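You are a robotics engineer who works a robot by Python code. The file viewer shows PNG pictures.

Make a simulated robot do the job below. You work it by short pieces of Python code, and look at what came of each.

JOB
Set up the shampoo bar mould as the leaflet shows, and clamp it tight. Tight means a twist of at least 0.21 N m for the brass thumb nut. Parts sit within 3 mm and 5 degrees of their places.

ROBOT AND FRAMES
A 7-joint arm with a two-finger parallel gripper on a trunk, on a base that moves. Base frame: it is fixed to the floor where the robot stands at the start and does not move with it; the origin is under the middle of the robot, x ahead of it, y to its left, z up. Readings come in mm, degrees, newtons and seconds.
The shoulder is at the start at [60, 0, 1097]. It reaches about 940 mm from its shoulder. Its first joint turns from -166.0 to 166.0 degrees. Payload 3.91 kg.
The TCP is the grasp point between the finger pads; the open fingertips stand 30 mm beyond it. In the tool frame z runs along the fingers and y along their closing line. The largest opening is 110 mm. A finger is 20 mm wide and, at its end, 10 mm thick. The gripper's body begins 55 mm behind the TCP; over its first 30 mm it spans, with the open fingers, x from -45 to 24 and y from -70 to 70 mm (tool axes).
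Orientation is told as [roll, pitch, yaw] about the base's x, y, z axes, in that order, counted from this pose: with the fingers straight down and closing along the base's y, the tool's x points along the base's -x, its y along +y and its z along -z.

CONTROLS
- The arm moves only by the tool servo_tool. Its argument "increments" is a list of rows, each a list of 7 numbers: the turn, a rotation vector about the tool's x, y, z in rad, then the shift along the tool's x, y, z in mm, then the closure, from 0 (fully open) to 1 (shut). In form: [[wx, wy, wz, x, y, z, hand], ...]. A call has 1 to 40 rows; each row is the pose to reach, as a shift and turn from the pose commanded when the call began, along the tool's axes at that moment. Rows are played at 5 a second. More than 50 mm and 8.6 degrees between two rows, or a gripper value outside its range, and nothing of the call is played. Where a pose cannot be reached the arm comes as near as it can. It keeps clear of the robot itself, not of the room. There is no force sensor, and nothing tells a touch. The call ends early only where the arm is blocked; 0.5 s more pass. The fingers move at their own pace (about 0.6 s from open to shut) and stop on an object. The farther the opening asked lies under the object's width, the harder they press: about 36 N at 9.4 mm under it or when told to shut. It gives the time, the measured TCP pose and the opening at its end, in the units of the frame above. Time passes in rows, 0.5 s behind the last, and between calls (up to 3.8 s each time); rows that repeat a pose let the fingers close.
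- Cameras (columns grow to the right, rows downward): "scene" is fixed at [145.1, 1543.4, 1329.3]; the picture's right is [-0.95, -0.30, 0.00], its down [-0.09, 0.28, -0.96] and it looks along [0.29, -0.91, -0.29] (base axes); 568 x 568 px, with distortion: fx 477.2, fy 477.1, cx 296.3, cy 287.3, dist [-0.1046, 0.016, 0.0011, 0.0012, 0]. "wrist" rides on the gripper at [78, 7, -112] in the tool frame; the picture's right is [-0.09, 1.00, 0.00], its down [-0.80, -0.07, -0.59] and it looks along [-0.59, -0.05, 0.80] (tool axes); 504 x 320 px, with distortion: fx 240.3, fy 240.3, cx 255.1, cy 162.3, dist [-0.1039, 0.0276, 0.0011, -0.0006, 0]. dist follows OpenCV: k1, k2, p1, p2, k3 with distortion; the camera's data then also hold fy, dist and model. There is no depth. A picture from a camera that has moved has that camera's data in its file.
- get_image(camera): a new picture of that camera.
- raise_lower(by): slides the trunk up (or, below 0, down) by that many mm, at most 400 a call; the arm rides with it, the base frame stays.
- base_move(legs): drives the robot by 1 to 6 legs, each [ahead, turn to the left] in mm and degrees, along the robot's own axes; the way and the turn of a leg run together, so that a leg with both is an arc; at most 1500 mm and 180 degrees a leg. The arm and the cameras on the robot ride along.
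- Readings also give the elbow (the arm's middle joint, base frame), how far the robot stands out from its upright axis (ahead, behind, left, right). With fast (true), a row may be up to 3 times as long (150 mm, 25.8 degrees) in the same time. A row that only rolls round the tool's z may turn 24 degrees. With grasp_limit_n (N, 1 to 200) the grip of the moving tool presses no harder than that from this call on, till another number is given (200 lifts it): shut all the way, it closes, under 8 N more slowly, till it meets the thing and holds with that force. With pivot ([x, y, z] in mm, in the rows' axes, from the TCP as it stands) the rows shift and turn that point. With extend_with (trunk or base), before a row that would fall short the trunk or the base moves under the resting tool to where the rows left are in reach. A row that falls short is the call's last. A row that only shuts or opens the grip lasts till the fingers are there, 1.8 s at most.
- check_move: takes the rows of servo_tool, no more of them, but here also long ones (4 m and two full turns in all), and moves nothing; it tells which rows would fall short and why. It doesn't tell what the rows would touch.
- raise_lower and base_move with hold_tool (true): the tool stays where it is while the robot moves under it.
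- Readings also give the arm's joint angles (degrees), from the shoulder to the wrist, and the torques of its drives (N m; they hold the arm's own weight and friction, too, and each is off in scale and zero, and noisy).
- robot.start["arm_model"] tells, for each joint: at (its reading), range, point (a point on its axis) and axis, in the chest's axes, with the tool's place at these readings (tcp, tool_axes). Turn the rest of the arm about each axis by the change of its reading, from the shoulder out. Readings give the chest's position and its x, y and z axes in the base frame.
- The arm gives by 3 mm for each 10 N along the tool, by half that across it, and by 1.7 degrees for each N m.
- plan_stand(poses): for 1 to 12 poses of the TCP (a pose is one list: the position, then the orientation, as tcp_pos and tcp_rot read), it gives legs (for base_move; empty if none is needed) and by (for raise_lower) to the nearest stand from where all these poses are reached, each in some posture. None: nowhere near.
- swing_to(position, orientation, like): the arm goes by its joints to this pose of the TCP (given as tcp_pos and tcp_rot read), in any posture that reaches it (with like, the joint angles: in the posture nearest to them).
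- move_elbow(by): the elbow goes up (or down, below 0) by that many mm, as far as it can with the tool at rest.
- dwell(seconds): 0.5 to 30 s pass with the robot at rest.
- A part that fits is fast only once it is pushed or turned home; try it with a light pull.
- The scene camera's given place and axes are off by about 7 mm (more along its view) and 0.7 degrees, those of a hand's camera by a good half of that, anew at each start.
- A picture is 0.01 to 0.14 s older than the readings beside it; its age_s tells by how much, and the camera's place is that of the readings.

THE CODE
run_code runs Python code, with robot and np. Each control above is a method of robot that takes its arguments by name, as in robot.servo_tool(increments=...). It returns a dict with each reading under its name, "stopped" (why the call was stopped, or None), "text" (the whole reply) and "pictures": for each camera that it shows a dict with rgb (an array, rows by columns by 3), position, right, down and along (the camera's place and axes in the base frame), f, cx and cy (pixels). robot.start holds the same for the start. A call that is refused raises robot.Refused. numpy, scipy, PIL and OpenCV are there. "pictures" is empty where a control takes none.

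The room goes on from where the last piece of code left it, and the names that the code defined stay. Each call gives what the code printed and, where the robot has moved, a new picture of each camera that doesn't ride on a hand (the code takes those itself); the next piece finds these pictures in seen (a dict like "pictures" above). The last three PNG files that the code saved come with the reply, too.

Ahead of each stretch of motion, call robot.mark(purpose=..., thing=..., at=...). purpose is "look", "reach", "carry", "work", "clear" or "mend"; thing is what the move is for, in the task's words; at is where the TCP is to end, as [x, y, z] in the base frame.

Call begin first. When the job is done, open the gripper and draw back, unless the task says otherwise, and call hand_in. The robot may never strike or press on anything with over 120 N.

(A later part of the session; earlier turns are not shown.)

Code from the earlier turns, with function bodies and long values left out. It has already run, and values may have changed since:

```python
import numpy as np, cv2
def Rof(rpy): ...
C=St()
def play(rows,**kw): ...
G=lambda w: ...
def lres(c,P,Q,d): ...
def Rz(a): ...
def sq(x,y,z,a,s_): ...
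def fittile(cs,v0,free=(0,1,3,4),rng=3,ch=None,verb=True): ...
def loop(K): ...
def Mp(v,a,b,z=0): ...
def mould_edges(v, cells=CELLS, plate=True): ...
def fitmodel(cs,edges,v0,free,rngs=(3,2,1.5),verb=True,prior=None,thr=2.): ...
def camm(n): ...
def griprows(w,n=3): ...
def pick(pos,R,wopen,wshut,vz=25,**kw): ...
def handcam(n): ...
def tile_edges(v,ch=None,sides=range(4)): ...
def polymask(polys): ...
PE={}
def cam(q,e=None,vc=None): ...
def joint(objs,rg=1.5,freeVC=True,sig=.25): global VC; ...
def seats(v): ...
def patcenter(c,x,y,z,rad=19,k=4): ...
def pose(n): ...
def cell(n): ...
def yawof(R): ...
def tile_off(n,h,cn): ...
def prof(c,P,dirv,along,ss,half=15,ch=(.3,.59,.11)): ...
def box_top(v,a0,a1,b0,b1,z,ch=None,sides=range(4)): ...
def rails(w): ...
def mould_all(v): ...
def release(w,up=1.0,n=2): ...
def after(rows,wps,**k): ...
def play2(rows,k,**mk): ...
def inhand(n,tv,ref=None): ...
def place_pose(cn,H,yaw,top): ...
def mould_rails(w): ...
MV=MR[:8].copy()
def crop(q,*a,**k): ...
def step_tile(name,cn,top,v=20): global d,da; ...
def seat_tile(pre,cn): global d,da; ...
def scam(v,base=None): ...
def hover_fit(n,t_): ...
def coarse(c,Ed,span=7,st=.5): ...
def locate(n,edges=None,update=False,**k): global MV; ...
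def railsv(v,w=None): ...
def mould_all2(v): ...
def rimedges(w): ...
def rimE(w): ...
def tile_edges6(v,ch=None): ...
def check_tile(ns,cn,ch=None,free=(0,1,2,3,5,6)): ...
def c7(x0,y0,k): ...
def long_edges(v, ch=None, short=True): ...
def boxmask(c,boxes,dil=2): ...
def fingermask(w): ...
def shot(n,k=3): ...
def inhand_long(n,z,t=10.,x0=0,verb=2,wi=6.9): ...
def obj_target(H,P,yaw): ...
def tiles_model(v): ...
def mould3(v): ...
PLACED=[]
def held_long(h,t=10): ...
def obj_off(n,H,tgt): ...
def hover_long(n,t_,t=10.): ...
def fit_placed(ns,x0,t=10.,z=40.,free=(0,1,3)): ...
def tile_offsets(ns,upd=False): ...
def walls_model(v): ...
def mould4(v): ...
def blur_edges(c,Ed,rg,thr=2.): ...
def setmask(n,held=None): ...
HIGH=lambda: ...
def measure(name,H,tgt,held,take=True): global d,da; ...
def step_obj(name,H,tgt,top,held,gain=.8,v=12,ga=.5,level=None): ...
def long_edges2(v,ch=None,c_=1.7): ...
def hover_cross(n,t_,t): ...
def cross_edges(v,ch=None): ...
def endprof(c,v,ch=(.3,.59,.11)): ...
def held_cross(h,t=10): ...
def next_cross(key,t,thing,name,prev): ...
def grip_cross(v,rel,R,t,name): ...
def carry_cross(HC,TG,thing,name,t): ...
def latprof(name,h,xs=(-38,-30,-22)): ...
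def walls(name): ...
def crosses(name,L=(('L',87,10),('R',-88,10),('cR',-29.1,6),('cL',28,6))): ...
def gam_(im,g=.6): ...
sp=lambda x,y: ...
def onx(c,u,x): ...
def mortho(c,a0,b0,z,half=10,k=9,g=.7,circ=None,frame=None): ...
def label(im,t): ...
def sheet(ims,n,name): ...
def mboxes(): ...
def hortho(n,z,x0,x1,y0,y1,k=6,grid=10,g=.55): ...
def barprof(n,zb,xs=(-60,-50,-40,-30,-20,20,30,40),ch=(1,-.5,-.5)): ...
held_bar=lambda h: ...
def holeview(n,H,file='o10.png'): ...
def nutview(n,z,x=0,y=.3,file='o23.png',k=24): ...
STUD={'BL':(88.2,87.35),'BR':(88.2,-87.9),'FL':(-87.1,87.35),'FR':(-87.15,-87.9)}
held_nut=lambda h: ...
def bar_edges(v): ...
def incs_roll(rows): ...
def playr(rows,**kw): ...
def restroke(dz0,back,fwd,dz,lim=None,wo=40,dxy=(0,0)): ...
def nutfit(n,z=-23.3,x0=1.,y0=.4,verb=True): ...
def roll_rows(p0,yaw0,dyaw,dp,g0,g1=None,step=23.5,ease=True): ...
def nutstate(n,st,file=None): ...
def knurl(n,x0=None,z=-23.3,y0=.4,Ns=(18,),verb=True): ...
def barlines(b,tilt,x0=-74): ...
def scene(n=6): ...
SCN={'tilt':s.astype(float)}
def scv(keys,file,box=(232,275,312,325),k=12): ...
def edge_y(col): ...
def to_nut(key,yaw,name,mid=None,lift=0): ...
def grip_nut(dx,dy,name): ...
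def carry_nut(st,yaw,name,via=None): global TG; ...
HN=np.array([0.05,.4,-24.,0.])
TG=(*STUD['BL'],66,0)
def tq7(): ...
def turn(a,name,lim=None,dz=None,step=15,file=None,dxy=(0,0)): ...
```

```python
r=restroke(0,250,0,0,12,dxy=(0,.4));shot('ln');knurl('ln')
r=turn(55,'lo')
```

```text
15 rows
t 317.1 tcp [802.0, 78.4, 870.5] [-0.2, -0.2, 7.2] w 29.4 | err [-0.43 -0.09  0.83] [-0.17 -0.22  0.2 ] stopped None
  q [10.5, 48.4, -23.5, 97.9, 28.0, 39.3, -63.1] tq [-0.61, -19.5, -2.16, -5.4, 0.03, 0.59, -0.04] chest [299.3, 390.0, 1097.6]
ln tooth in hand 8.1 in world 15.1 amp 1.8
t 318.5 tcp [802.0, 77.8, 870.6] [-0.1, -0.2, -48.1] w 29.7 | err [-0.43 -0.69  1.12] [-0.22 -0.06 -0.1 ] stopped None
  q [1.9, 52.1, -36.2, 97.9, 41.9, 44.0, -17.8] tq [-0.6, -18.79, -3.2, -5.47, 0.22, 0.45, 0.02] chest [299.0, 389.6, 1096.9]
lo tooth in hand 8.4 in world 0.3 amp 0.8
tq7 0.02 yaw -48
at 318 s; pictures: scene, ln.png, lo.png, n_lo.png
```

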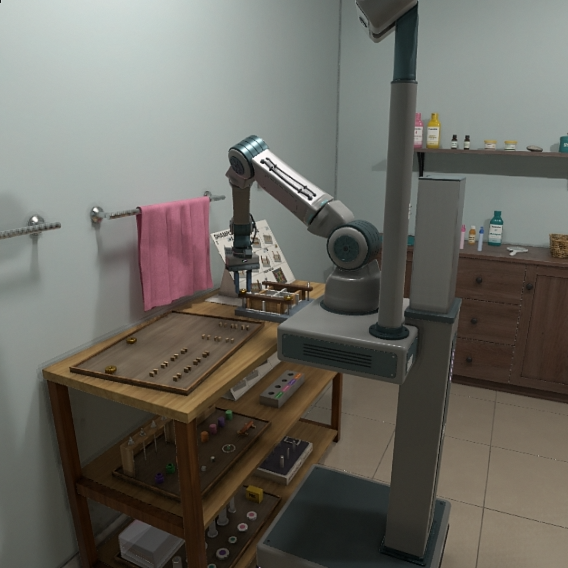

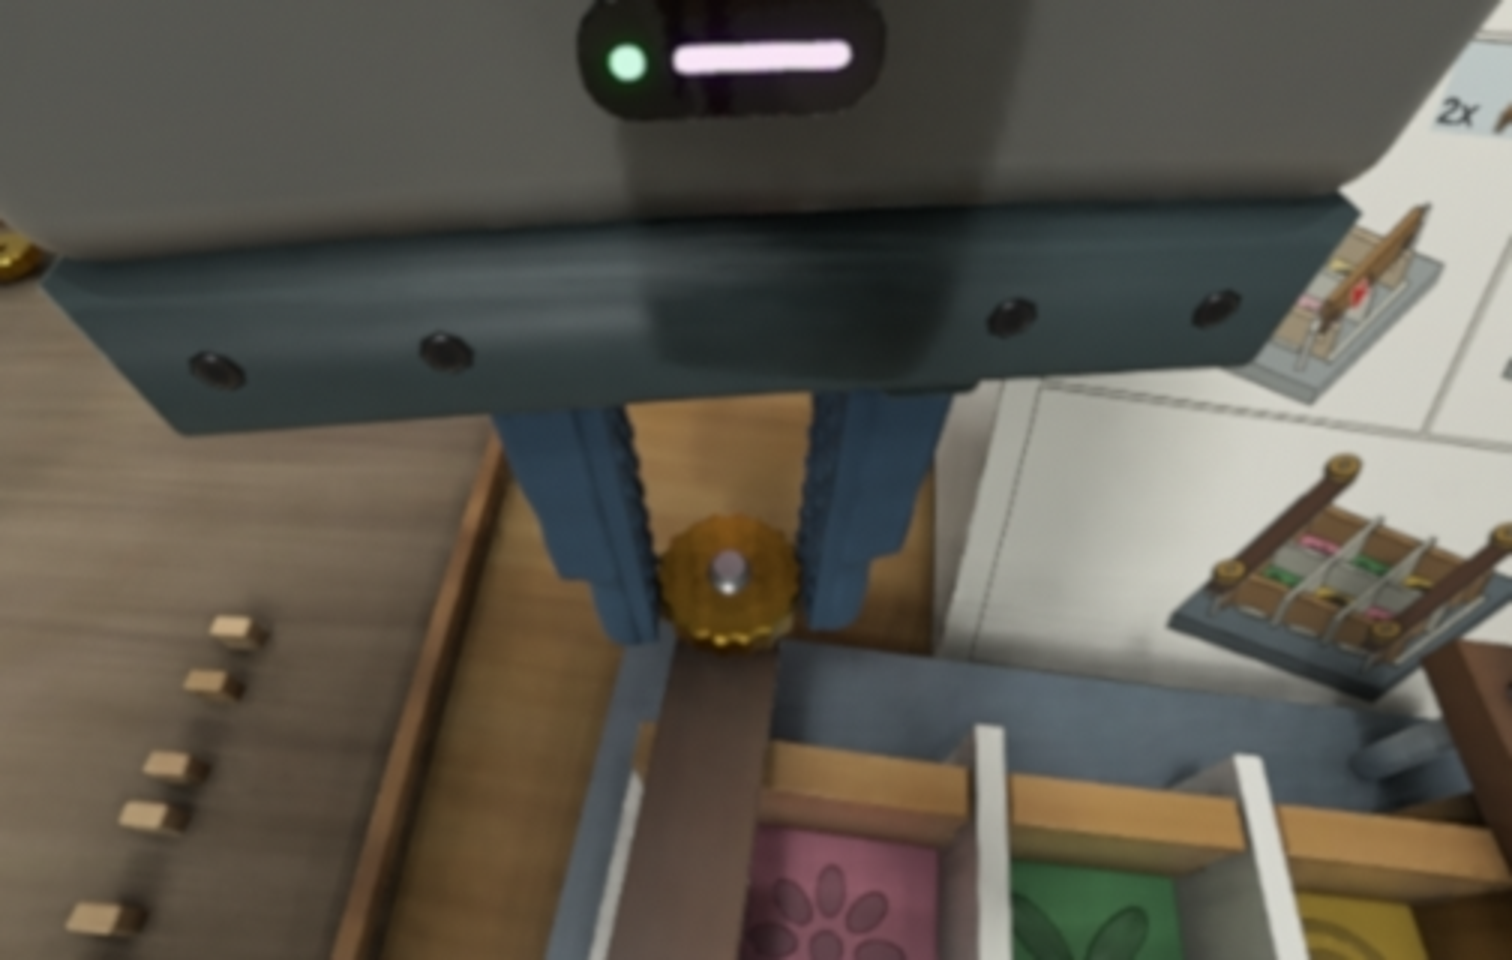

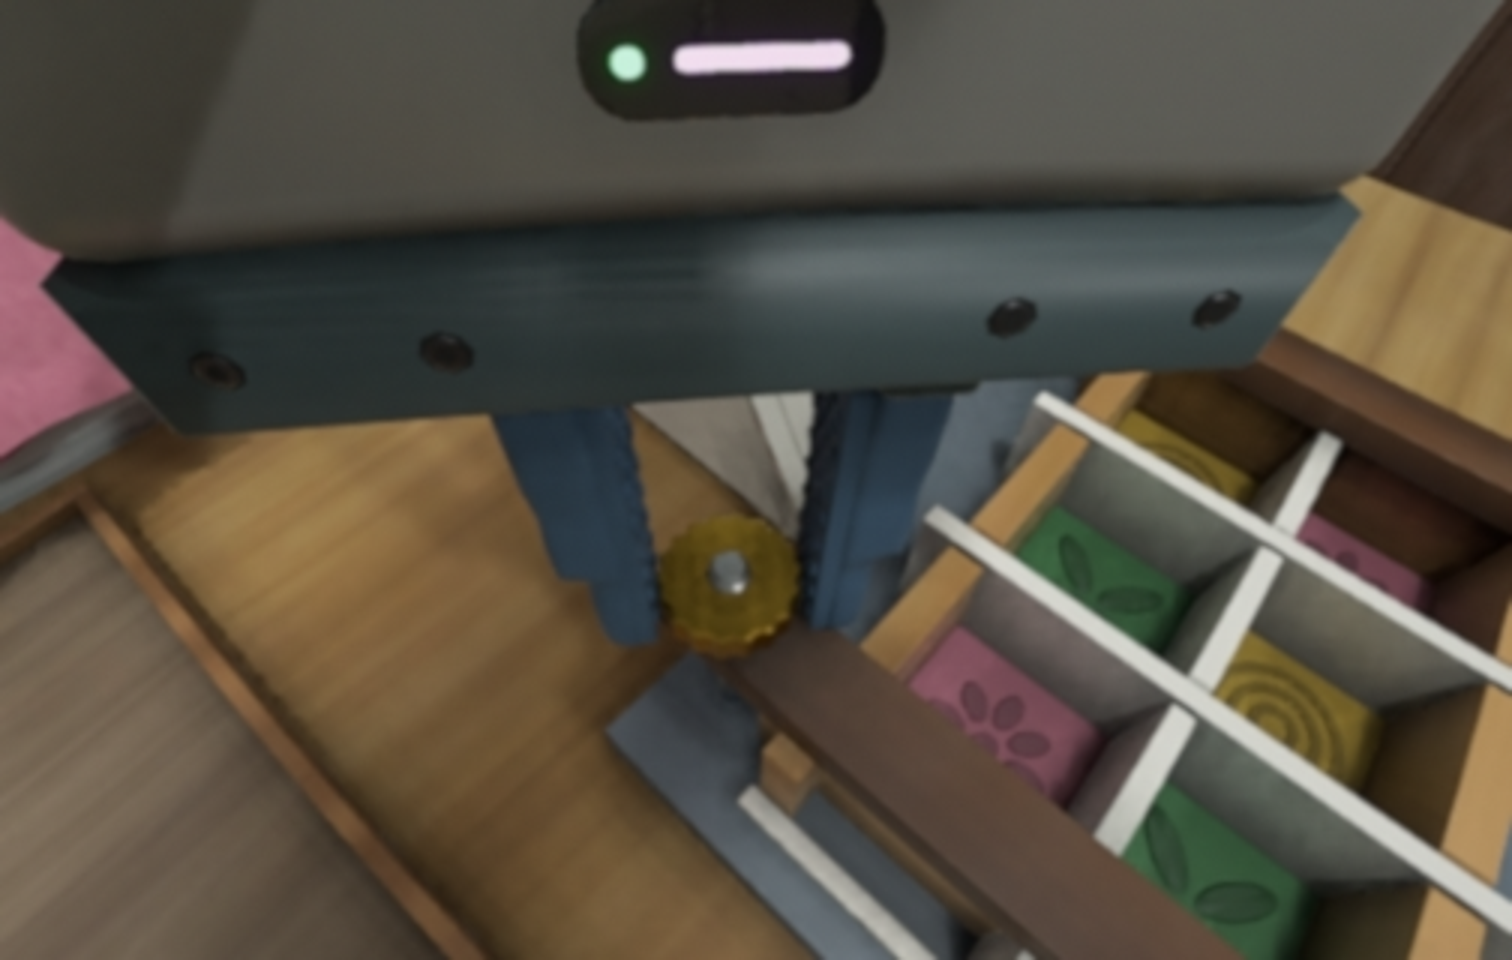

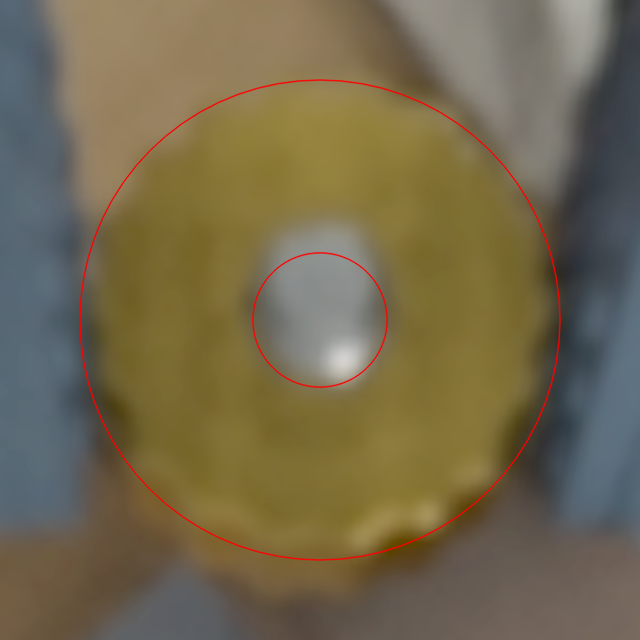

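```python
r=turn(50,'lp')
```

```text
t 320.0 tcp [802.4, 78.0, 870.4] [-0.1, 0.1, -97.9] w 28.7 | err [-0.03 -0.49  1.09] [0.11 0.09 0.1 ] stopped None
  q [-4.1, 56.6, -46.0, 97.6, 52.0, 49.8, 25.5] tq [0.42, -19.93, -5.89, -5.11, 0.18, -0.19, -0.05] chest [299.3, 389.8, 1097.0]
lp tooth in hand -1.9 in world 0.2 amp 2.1
tq7 -0.05 yaw -98
at 320 s; pictures: scene, lp.png, n_lp.png
```

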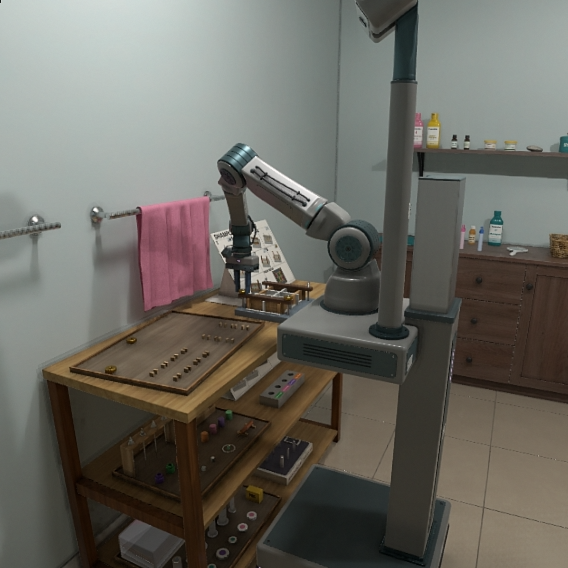

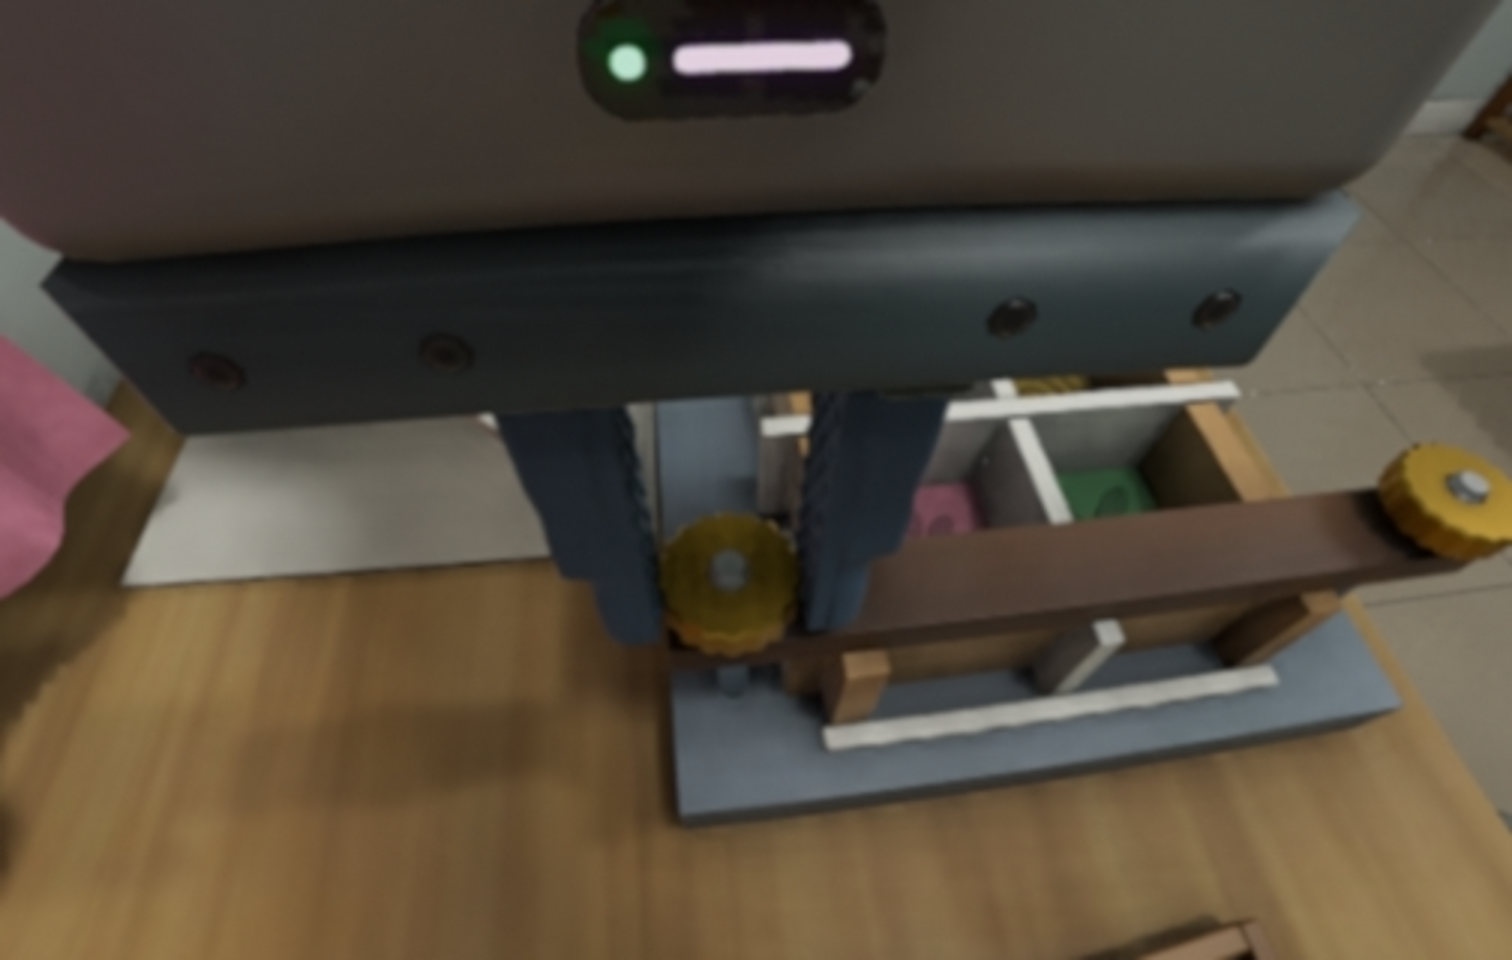

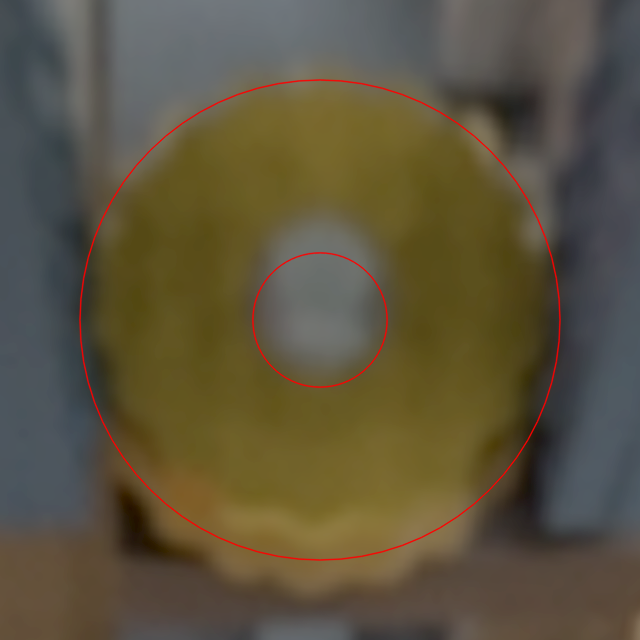

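```python
def mould_yaw(n):
    setmask(n,held_nut(HN));PE[n]=np.zeros(6);locate(n,mould4);c=cam(n)
    v=fitmodel([c],lambda v:mould_edges(v,[])+railsv(v),MV,(0,1,3),verb=False,thr=3);return v[[0,1,3]]-MV[[0,1,3]]
print(mould_yaw('lp'));knurl('lp')
rows=[(C.p,C.R,1.)]+roll_rows(C.p,C.yaw,-6,[0,0,0],1.,step=3,ease=False)
r=playr(rows,grasp_limit_n=25);C.yaw-=6;shot('lq');print(mould_yaw('lq'));knurl('lq')
```

```text
lp coarse 20.0 -1.0 0.5 e [ 1.1  -0.5  -0.59  0.01 -0.02 -0.04] true-cmd [0.36 0.39 0.81]
[ 0.16 -0.1   0.2 ]
lp tooth in hand -1.9 in world 0.1 amp 2.1
t 321.0 tcp [801.6, 79.1, 870.3] [-0.2, 0.0, -103.4] w 28.4 | err [-0.83  0.61  0.99] [0.05 0.19 0.6 ] stopped None
  q [-4.7, 57.2, -47.0, 97.4, 52.7, 50.5, 30.8] tq [-0.49, -19.04, -5.58, -6.43, 0.5, -0.02, 0.17] chest [299.0, 389.7, 1097.0]
lq coarse 20.0 -0.5 1.5 e [ 1.04 -1.34 -0.61  0.02  0.01 -0.  ] true-cmd [0.4  0.29 0.7 ]
[ 0.19 -0.05  0.07]
lq tooth in hand -2.5 in world 14.0 amp 1.4
at 321 s; pictures: scene, lq.png
```

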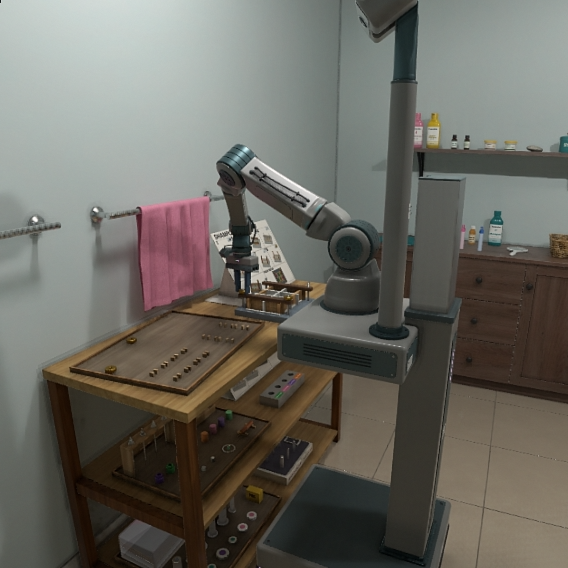

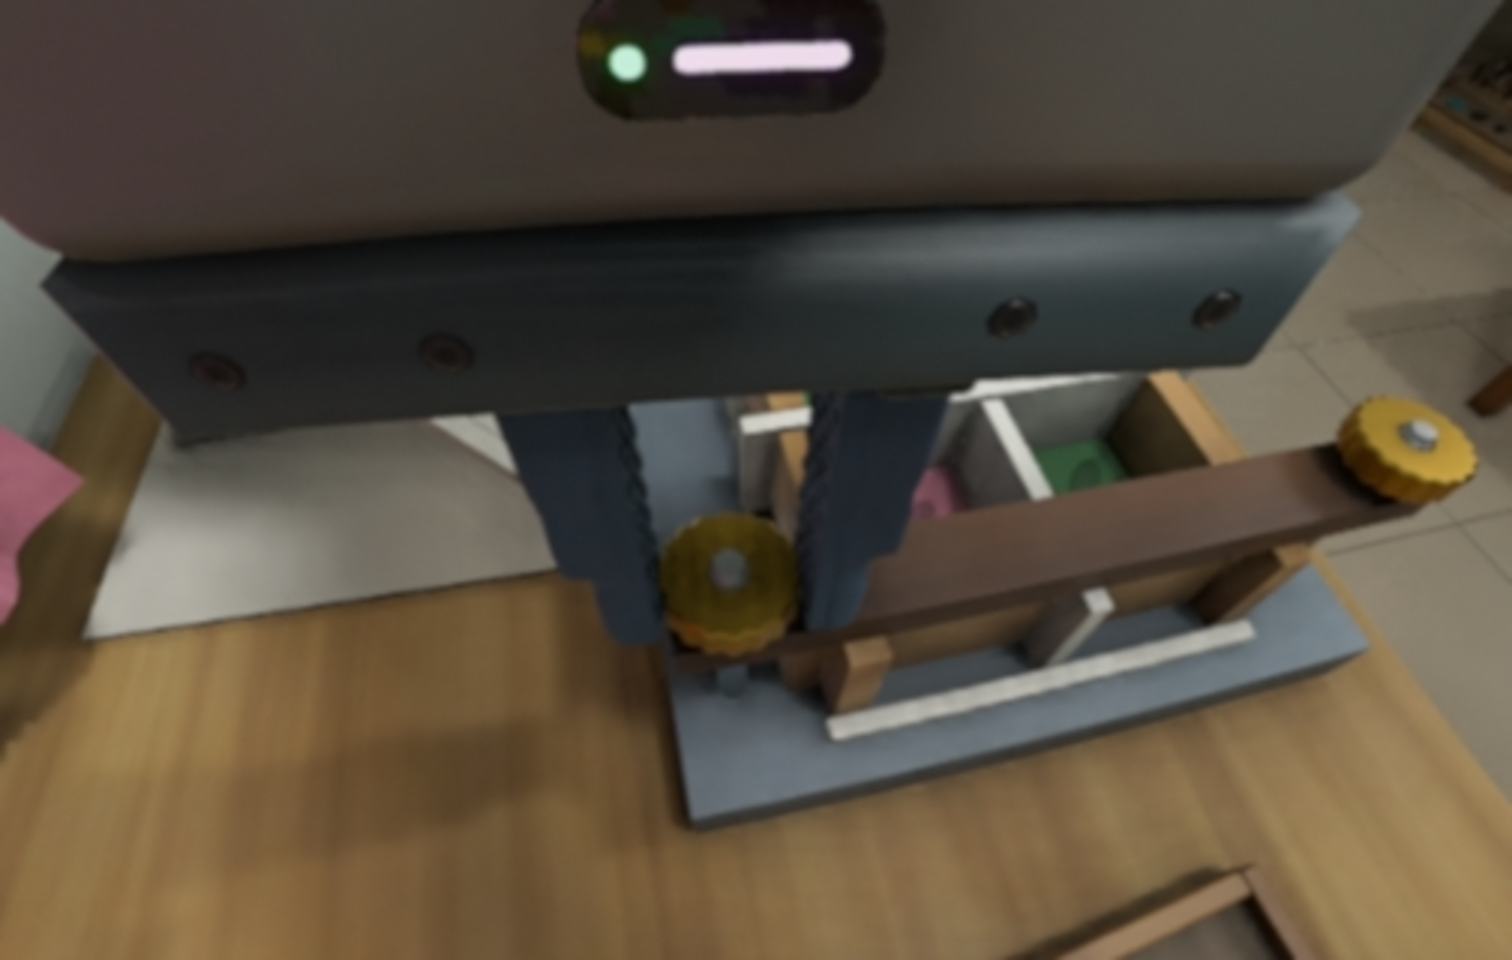

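```python
def tighten(a,name,lim=None,step=3):
    rows=roll_rows(C.p,C.yaw,-a,[0,0,0],1.,step=step,ease=False)
    r=playr(rows,**({} if lim is None else dict(grasp_limit_n=lim)));C.yaw-=a;shot(name);m=mould_yaw(name);knurl(name)
    print('mould',m,'twist',round(r['joint torques'][6]+.09,2));return r
r=tighten(8,'lr')
```

```text
t 321.9 tcp [801.7, 78.8, 870.2] [-0.5, 0.0, -111.5] w 28.6 | err [-0.73  0.31  0.89] [0.19 0.46 0.5 ] stopped None
  q [-5.3, 58.0, -48.3, 97.1, 53.8, 51.6, 38.3] tq [-0.13, -19.77, -5.95, -6.4, 0.7, -0.31, 0.16] chest [299.0, 389.8, 1097.0]
lr coarse 20.0 -1.5 2.0 e [ 1.86 -2.18 -0.45  0.   -0.01 -0.02] true-cmd [ 0.49 -0.08  0.4 ]
lr tooth in hand 4.2 in world 12.6 amp 1.9
mould [ 0.19 -0.06  0.08] twist 0.25
at 322 s; pictures: scene, lr.png
```

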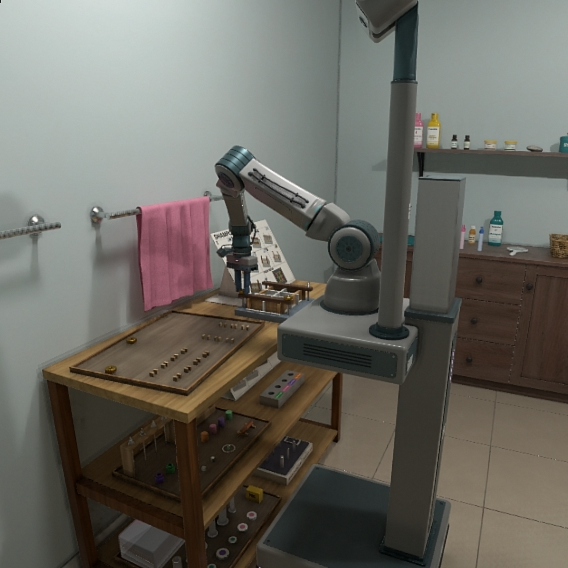

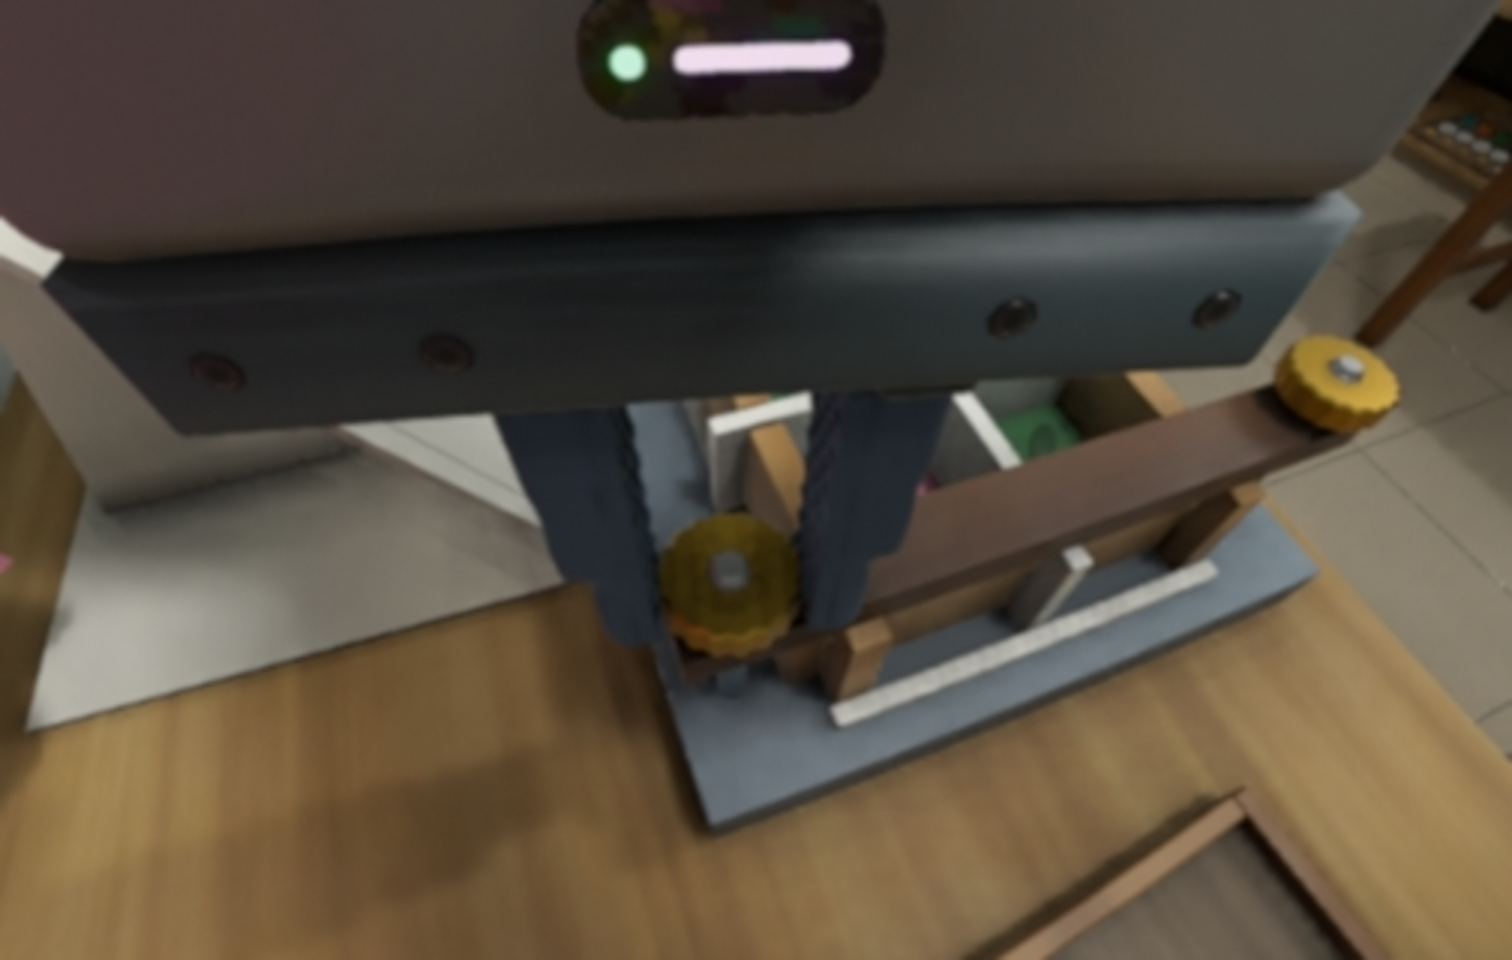

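```python
rows=[(C.p,C.R,1.)]+roll_rows(C.p,C.yaw,-16,[0,0,0],1.,step=4,ease=False)
r=playr(rows,grasp_limit_n=200);C.yaw-=16;shot('ls');print(mould_yaw('ls'));knurl('ls');print('twist',r['joint torques'][6]+.09)
```

```text
t 323.3 tcp [801.8, 79.1, 870.0] [-0.1, 0.2, -127.7] w 28.7 | err [-0.63  0.61  0.69] [ 0.22 -0.04  0.3 ] stopped None
  q [-6.6, 59.1, -50.4, 97.5, 56.5, 52.7, 52.6] tq [-0.44, -18.57, -5.89, -4.73, 0.25, -0.06, 0.09] chest [299.1, 389.9, 1097.0]
ls coarse 20.0 -1.5 2.0 e [ 1.56 -1.87 -0.01 -0.01 -0.04 -0.03] true-cmd [0.73 0.28 1.04]
[-0.48  0.04  0.05]
ls tooth in hand -2.2 in world 10.1 amp 1.8
twist 0.18
at 323 s; pictures: scene, ls.png
```

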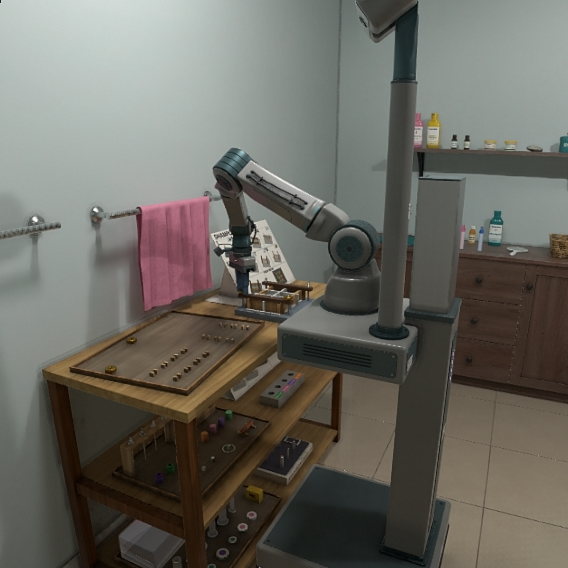

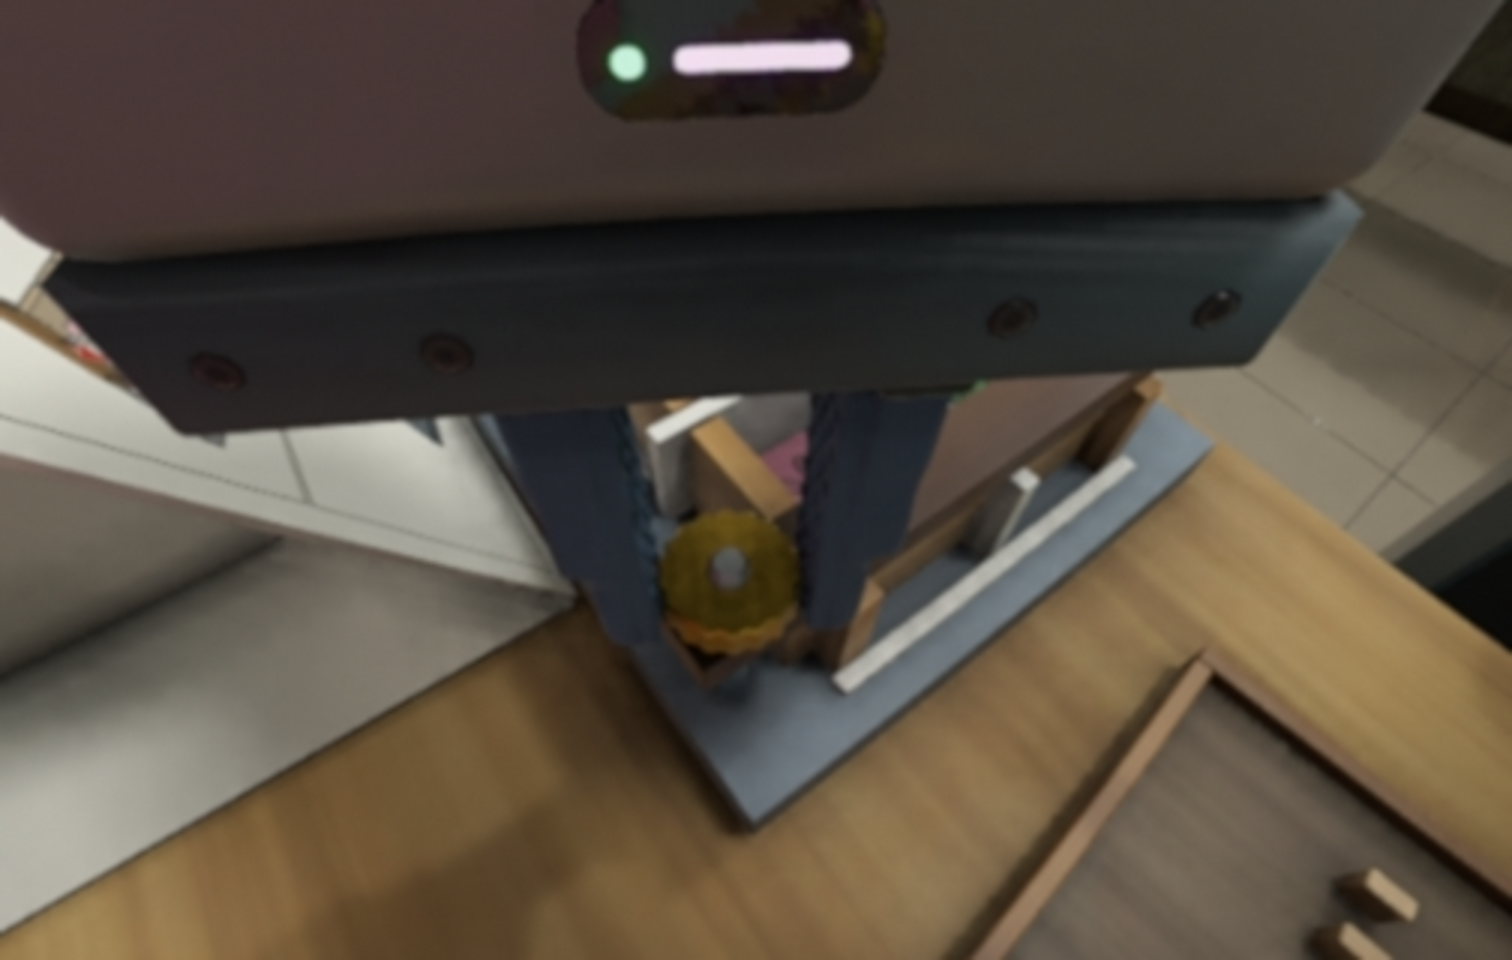

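```python
r=tighten(15,'lt',step=4)
```

```text
t 324.5 tcp [801.7, 78.7, 869.8] [-0.2, 0.0, -142.3] w 28.3 | err [-0.73  0.21  0.49] [0.16 0.12 0.7 ] stopped None
  q [-8.2, 60.8, -53.4, 97.6, 59.3, 54.7, 65.7] tq [1.74, -18.37, -7.08, -2.88, -0.13, 0.14, 0.38] chest [299.4, 390.3, 1096.2]
lt coarse 20.0 -1.0 0.5 e [ 1.56 -1.52  0.42 -0.02 -0.01  0.03] true-cmd [1.02 0.08 1.22]
lt tooth in hand -9.1 in world 8.5 amp 1.4
mould [-0.36  0.02  0.09] twist 0.47
at 324 s; pictures: scene, lt.png
```

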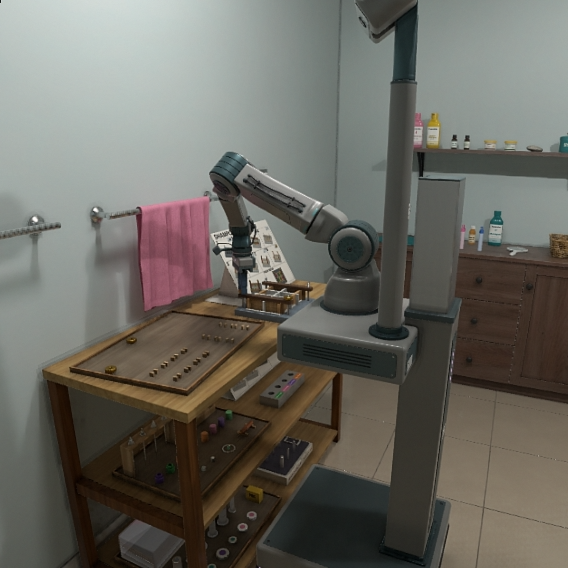

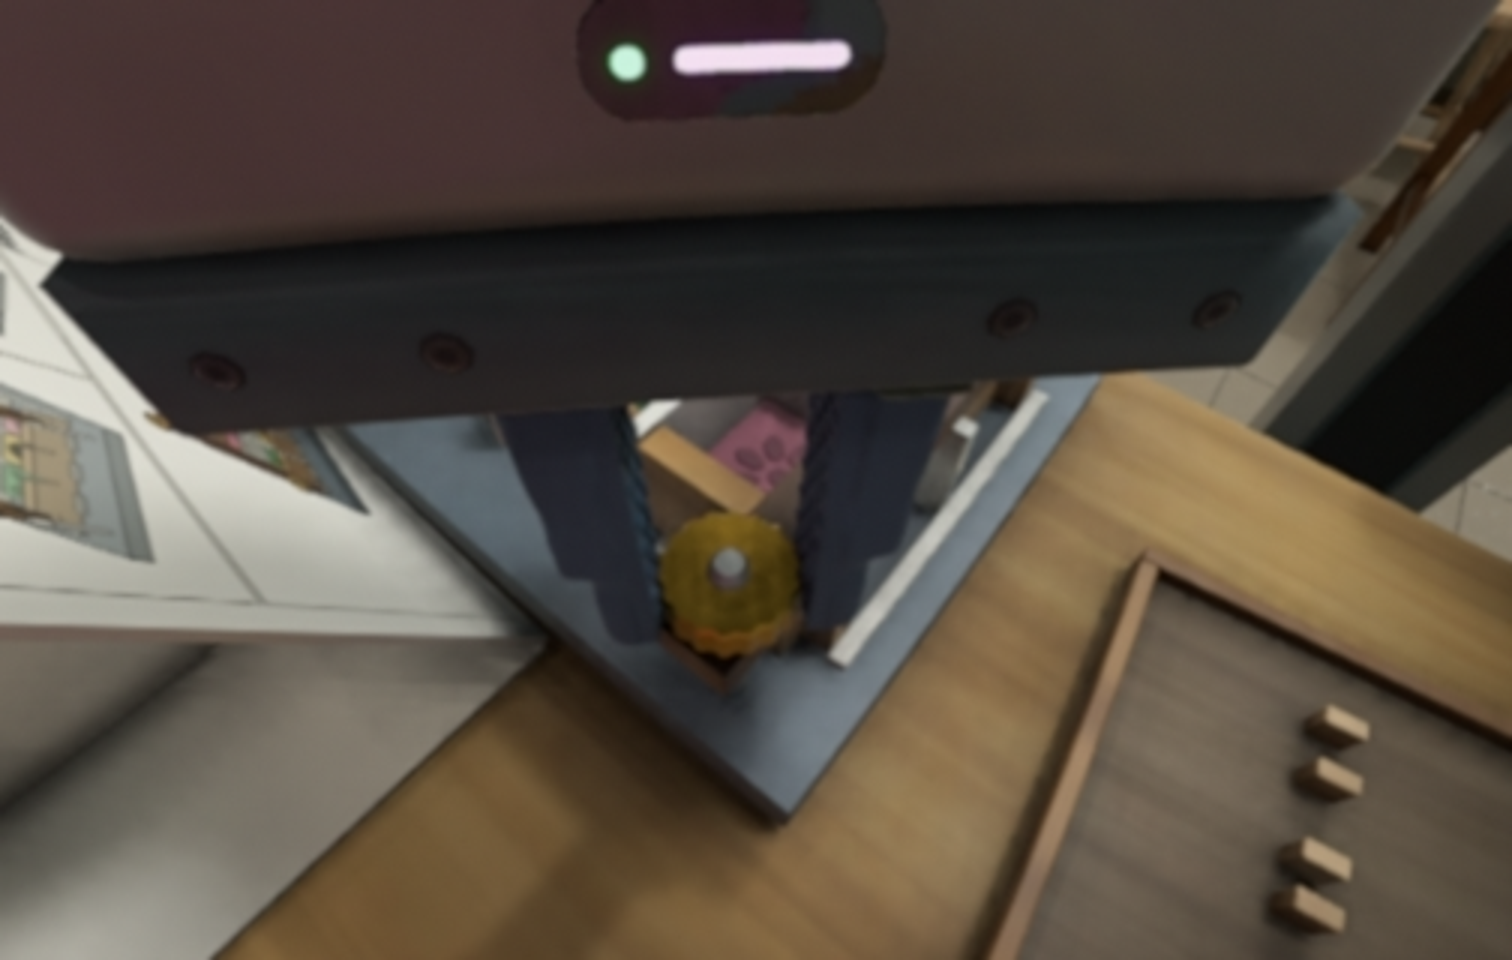

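```python
PLACED.append(((*STUD['BL'],59),(15,15,7)))
def to_stud(st,yaw,name):
    global TG
    TG=(*STUD[st],65.5,0)
    robot.mark(purpose='clear',thing='brass thumb nut',at=(C.p+[0,0,25]).tolist())
    p_=Mp(MV,*STUD[st],65.5+23.8)-Rz(yaw)@[.2,.3,0]+[-.5,0,-.3];R=Rof([0,0,yaw]);u=(p_-C.p)*[1,1,0];u/=np.linalg.norm(u)
    rows=[(C.p,C.R,G(42))]
    rows=after(rows,[(C.p+[0,0,18],None,None,18),(C.p+u*25+[0,0,28],Rof([0,0,C.yaw+(yaw-C.yaw)*.2]),None),(p_-u*20+[0,0,28],R,None),(p_+[0,0,20],R,None,25),(p_,R,None,14)])
    robot.mark(purpose='reach',thing='brass thumb nut',at=p_.tolist())
    play(rows);C.yaw=yaw;S,zn=nutstate(name,st);knurl(name);nutview(name,-23.8,.3,.4,'n_'+name+'.png',16);return S,zn
HN=np.array([.2,.3,-23.8,0])
S,zn=to_stud('FL',-80,'ma')
```

```text
t 328.2 tcp [627.0, 98.9, 869.6] [0.0, 0.1, -80.2] w 42.2 | err [-1.04  0.59 -0.35] [ 0.1   0.02 -0.2 ] stopped None
  q [6.0, 41.0, -39.6, 127.5, 55.0, 30.6, -15.8] tq [0.86, -14.72, -3.37, -3.6, -0.02, 0.08, -0.11] chest [299.2, 390.2, 1096.3]
ma coarse 19.8 -1.0 2.0 e [ 1.56 -1.91  0.38 -0.    0.05  0.03] true-cmd [-0.12 -0.73 -0.48]
thing in mould axes [-87.68  86.58  64.72] yaw -73.27 lean [ 0.11 -0.07]
ma nut centre 0.58 stud span -3.48 5.35 stud far edge - nut 4.77
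stud in hand [ -0.38   1.07 -20.02] nut top in hand -22.1 nut top over plate 66.4 | by stud 65.4
ma tooth in hand 9.2 in world 9.0 amp 2.0
at 328 s; pictures: scene, ma.png, n_ma.png
```

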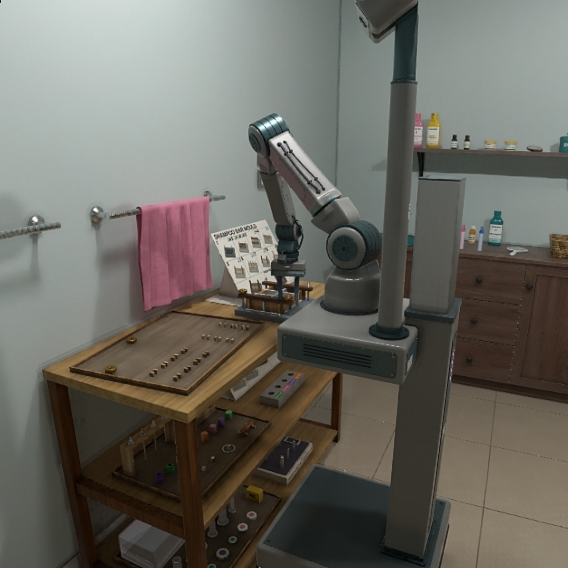

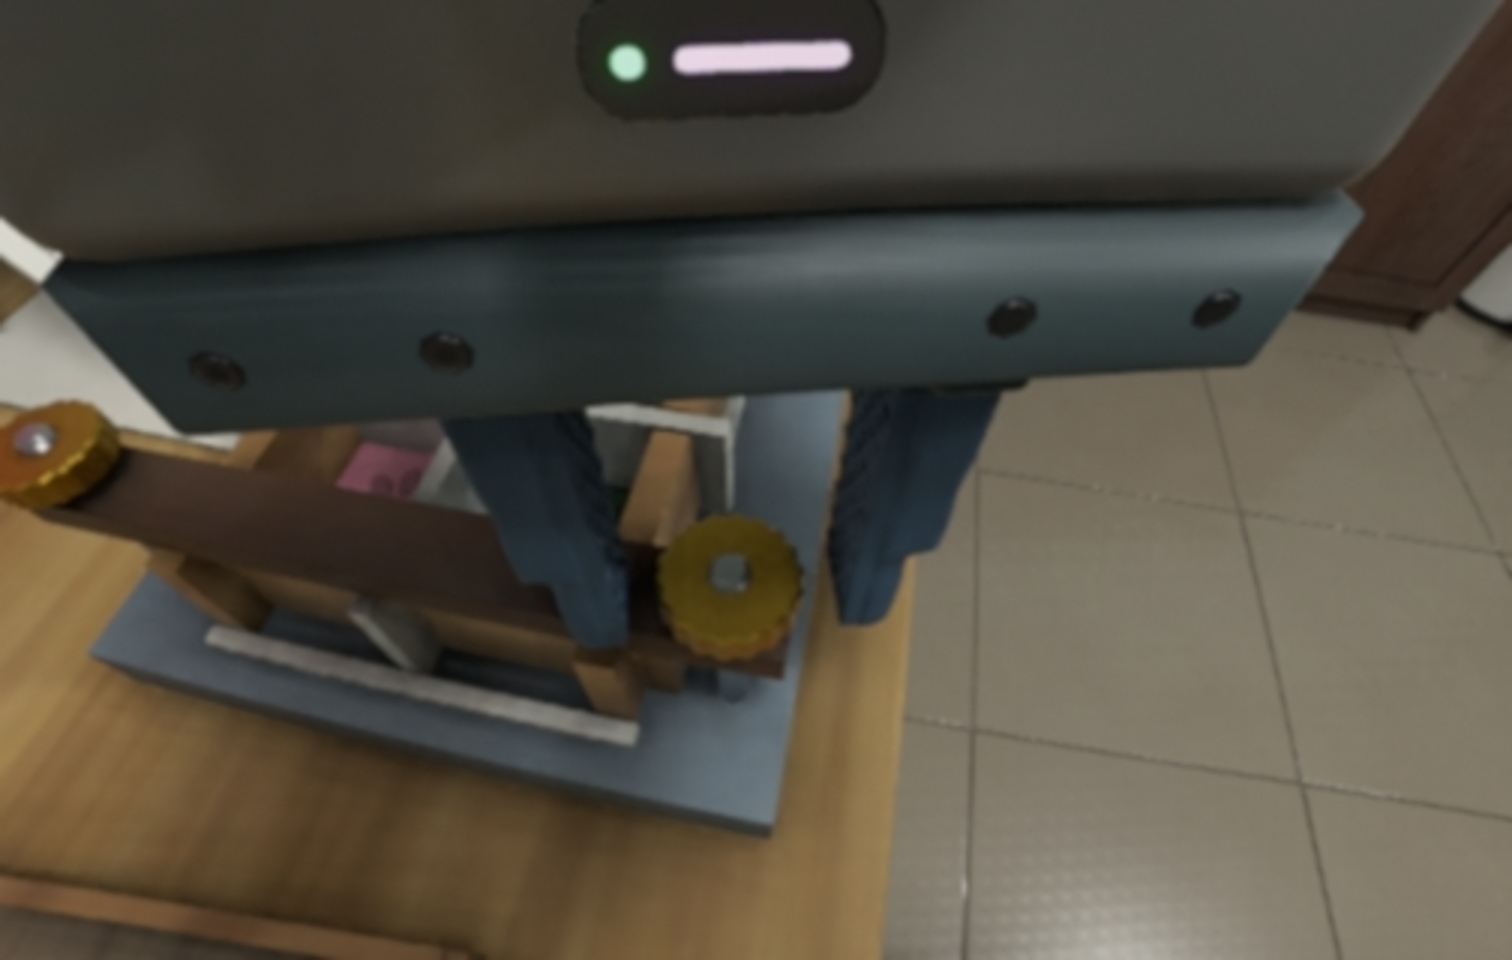

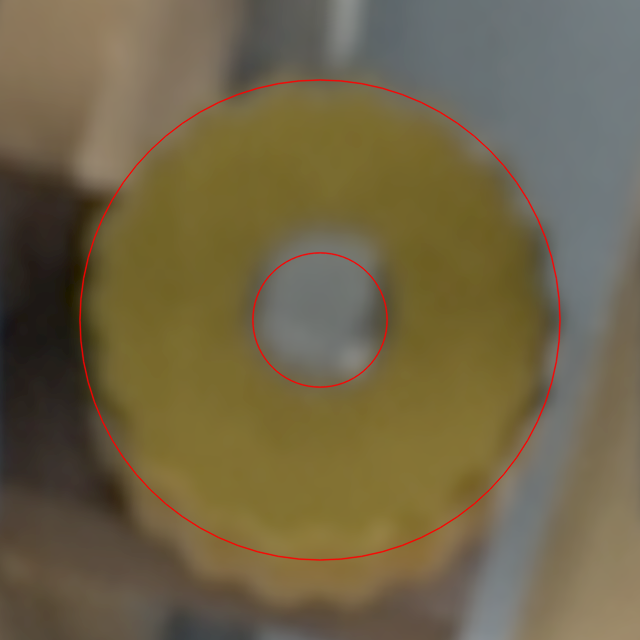

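```python
robot.mark(purpose='work',thing='brass thumb nut',at=C.p.tolist())
rows=[(C.p,C.R,1.)]*2+roll_rows(C.p,C.yaw,-30,[0,0,-.1],1.,step=6,ease=False)
r=playr(rows,grasp_limit_n=200);C.yaw-=30;shot('mb');print(mould_yaw('mb'));knurl('mb');print('twist',r['joint torques'][6]+.09)
```

```text
t 330.4 tcp [627.5, 97.5, 869.1] [-0.1, 0.0, -109.9] w 28.1 | err [-0.54 -0.81 -0.75] [0.03 0.09 0.1 ] stopped None
  q [1.7, 43.6, -45.1, 127.4, 60.1, 34.2, 10.0] tq [-0.65, -15.49, -4.05, -6.25, 0.57, 0.02, 0.04] chest [298.5, 390.6, 1095.8]
mb coarse 17.5 -1.5 1.5 e [ 1.04 -1.36  0.42  0.04  0.07 -0.07] true-cmd [-0.28 -0.31  0.38]
[ 0.21 -0.22  0.17]
mb tooth in hand 9.4 in world 19.3 amp 3.8
twist 0.13
at 330 s; pictures: scene, mb.png
```

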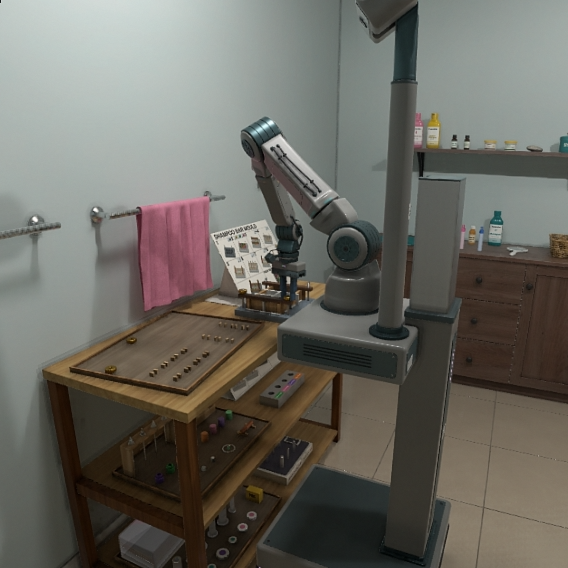

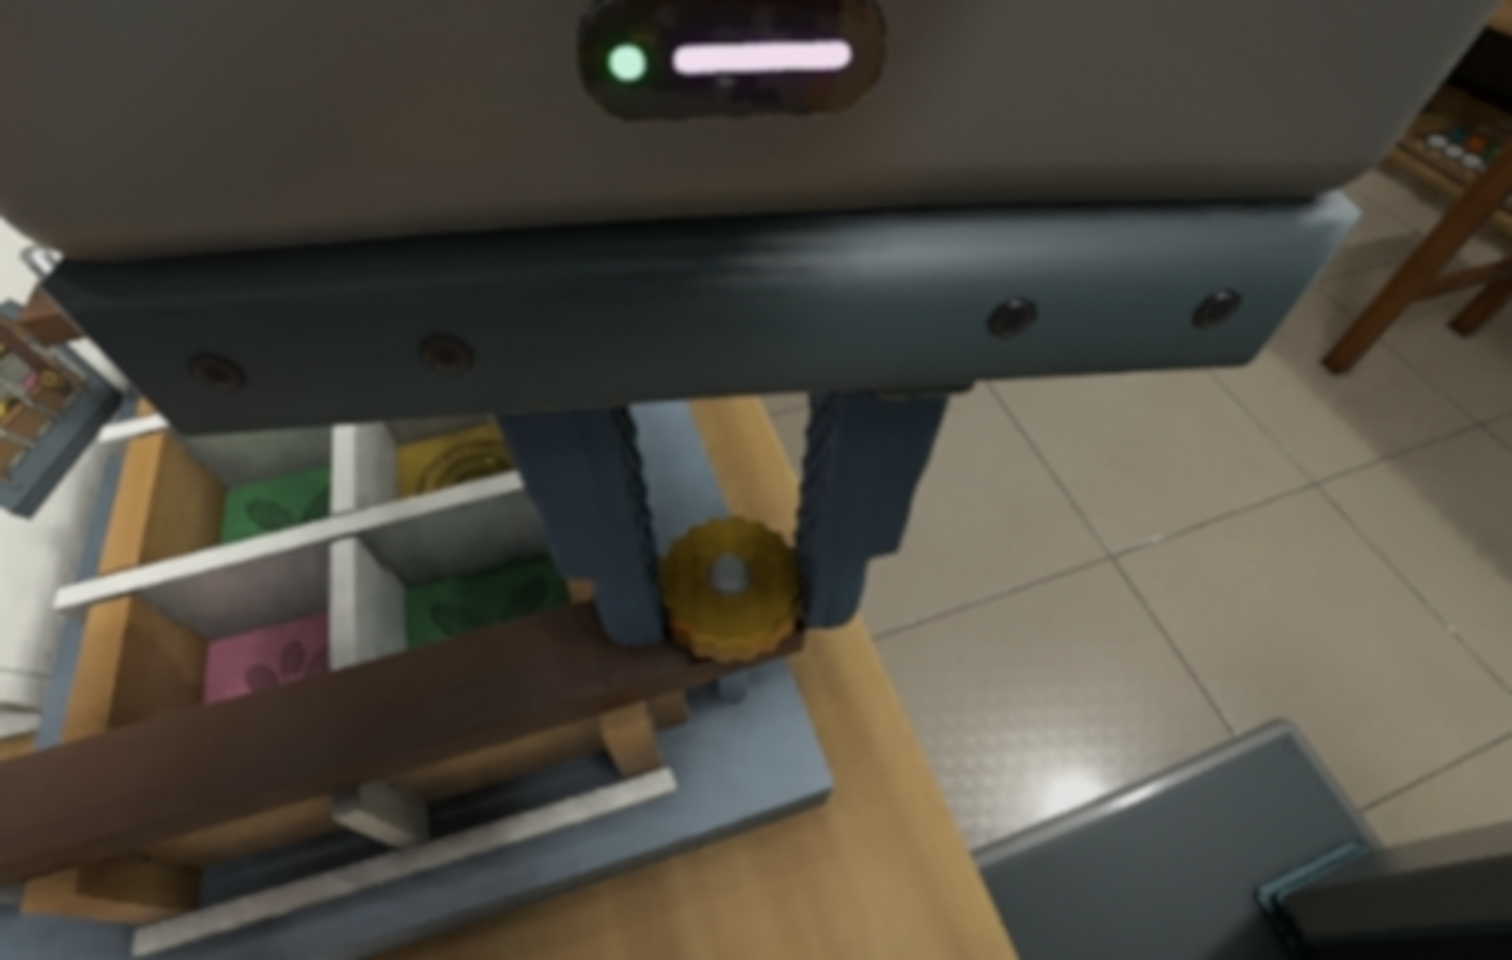

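```python
r=tighten(22,'mc',step=5.5)
```

```text
t 331.6 tcp [627.3, 99.3, 868.9] [-0.2, -0.1, -131.6] w 28.1 | err [-0.74  0.99 -0.95] [0.06 0.22 0.4 ] stopped None
  q [-1.8, 46.2, -49.5, 127.5, 64.2, 37.5, 28.6] tq [0.63, -14.94, -4.95, -4.33, 0.12, 0.24, 0.1] chest [299.9, 390.9, 1097.4]
mc coarse 20.0 0.0 2.0 e [ 1.17 -2.14  0.95  0.01 -0.03  0.07] true-cmd [0.04 0.2  0.69]
mc tooth in hand -10.0 in world 18.4 amp 3.7
mould [ 0.24 -0.14 -0.02] twist 0.19
at 332 s; pictures: scene, mc.png
```

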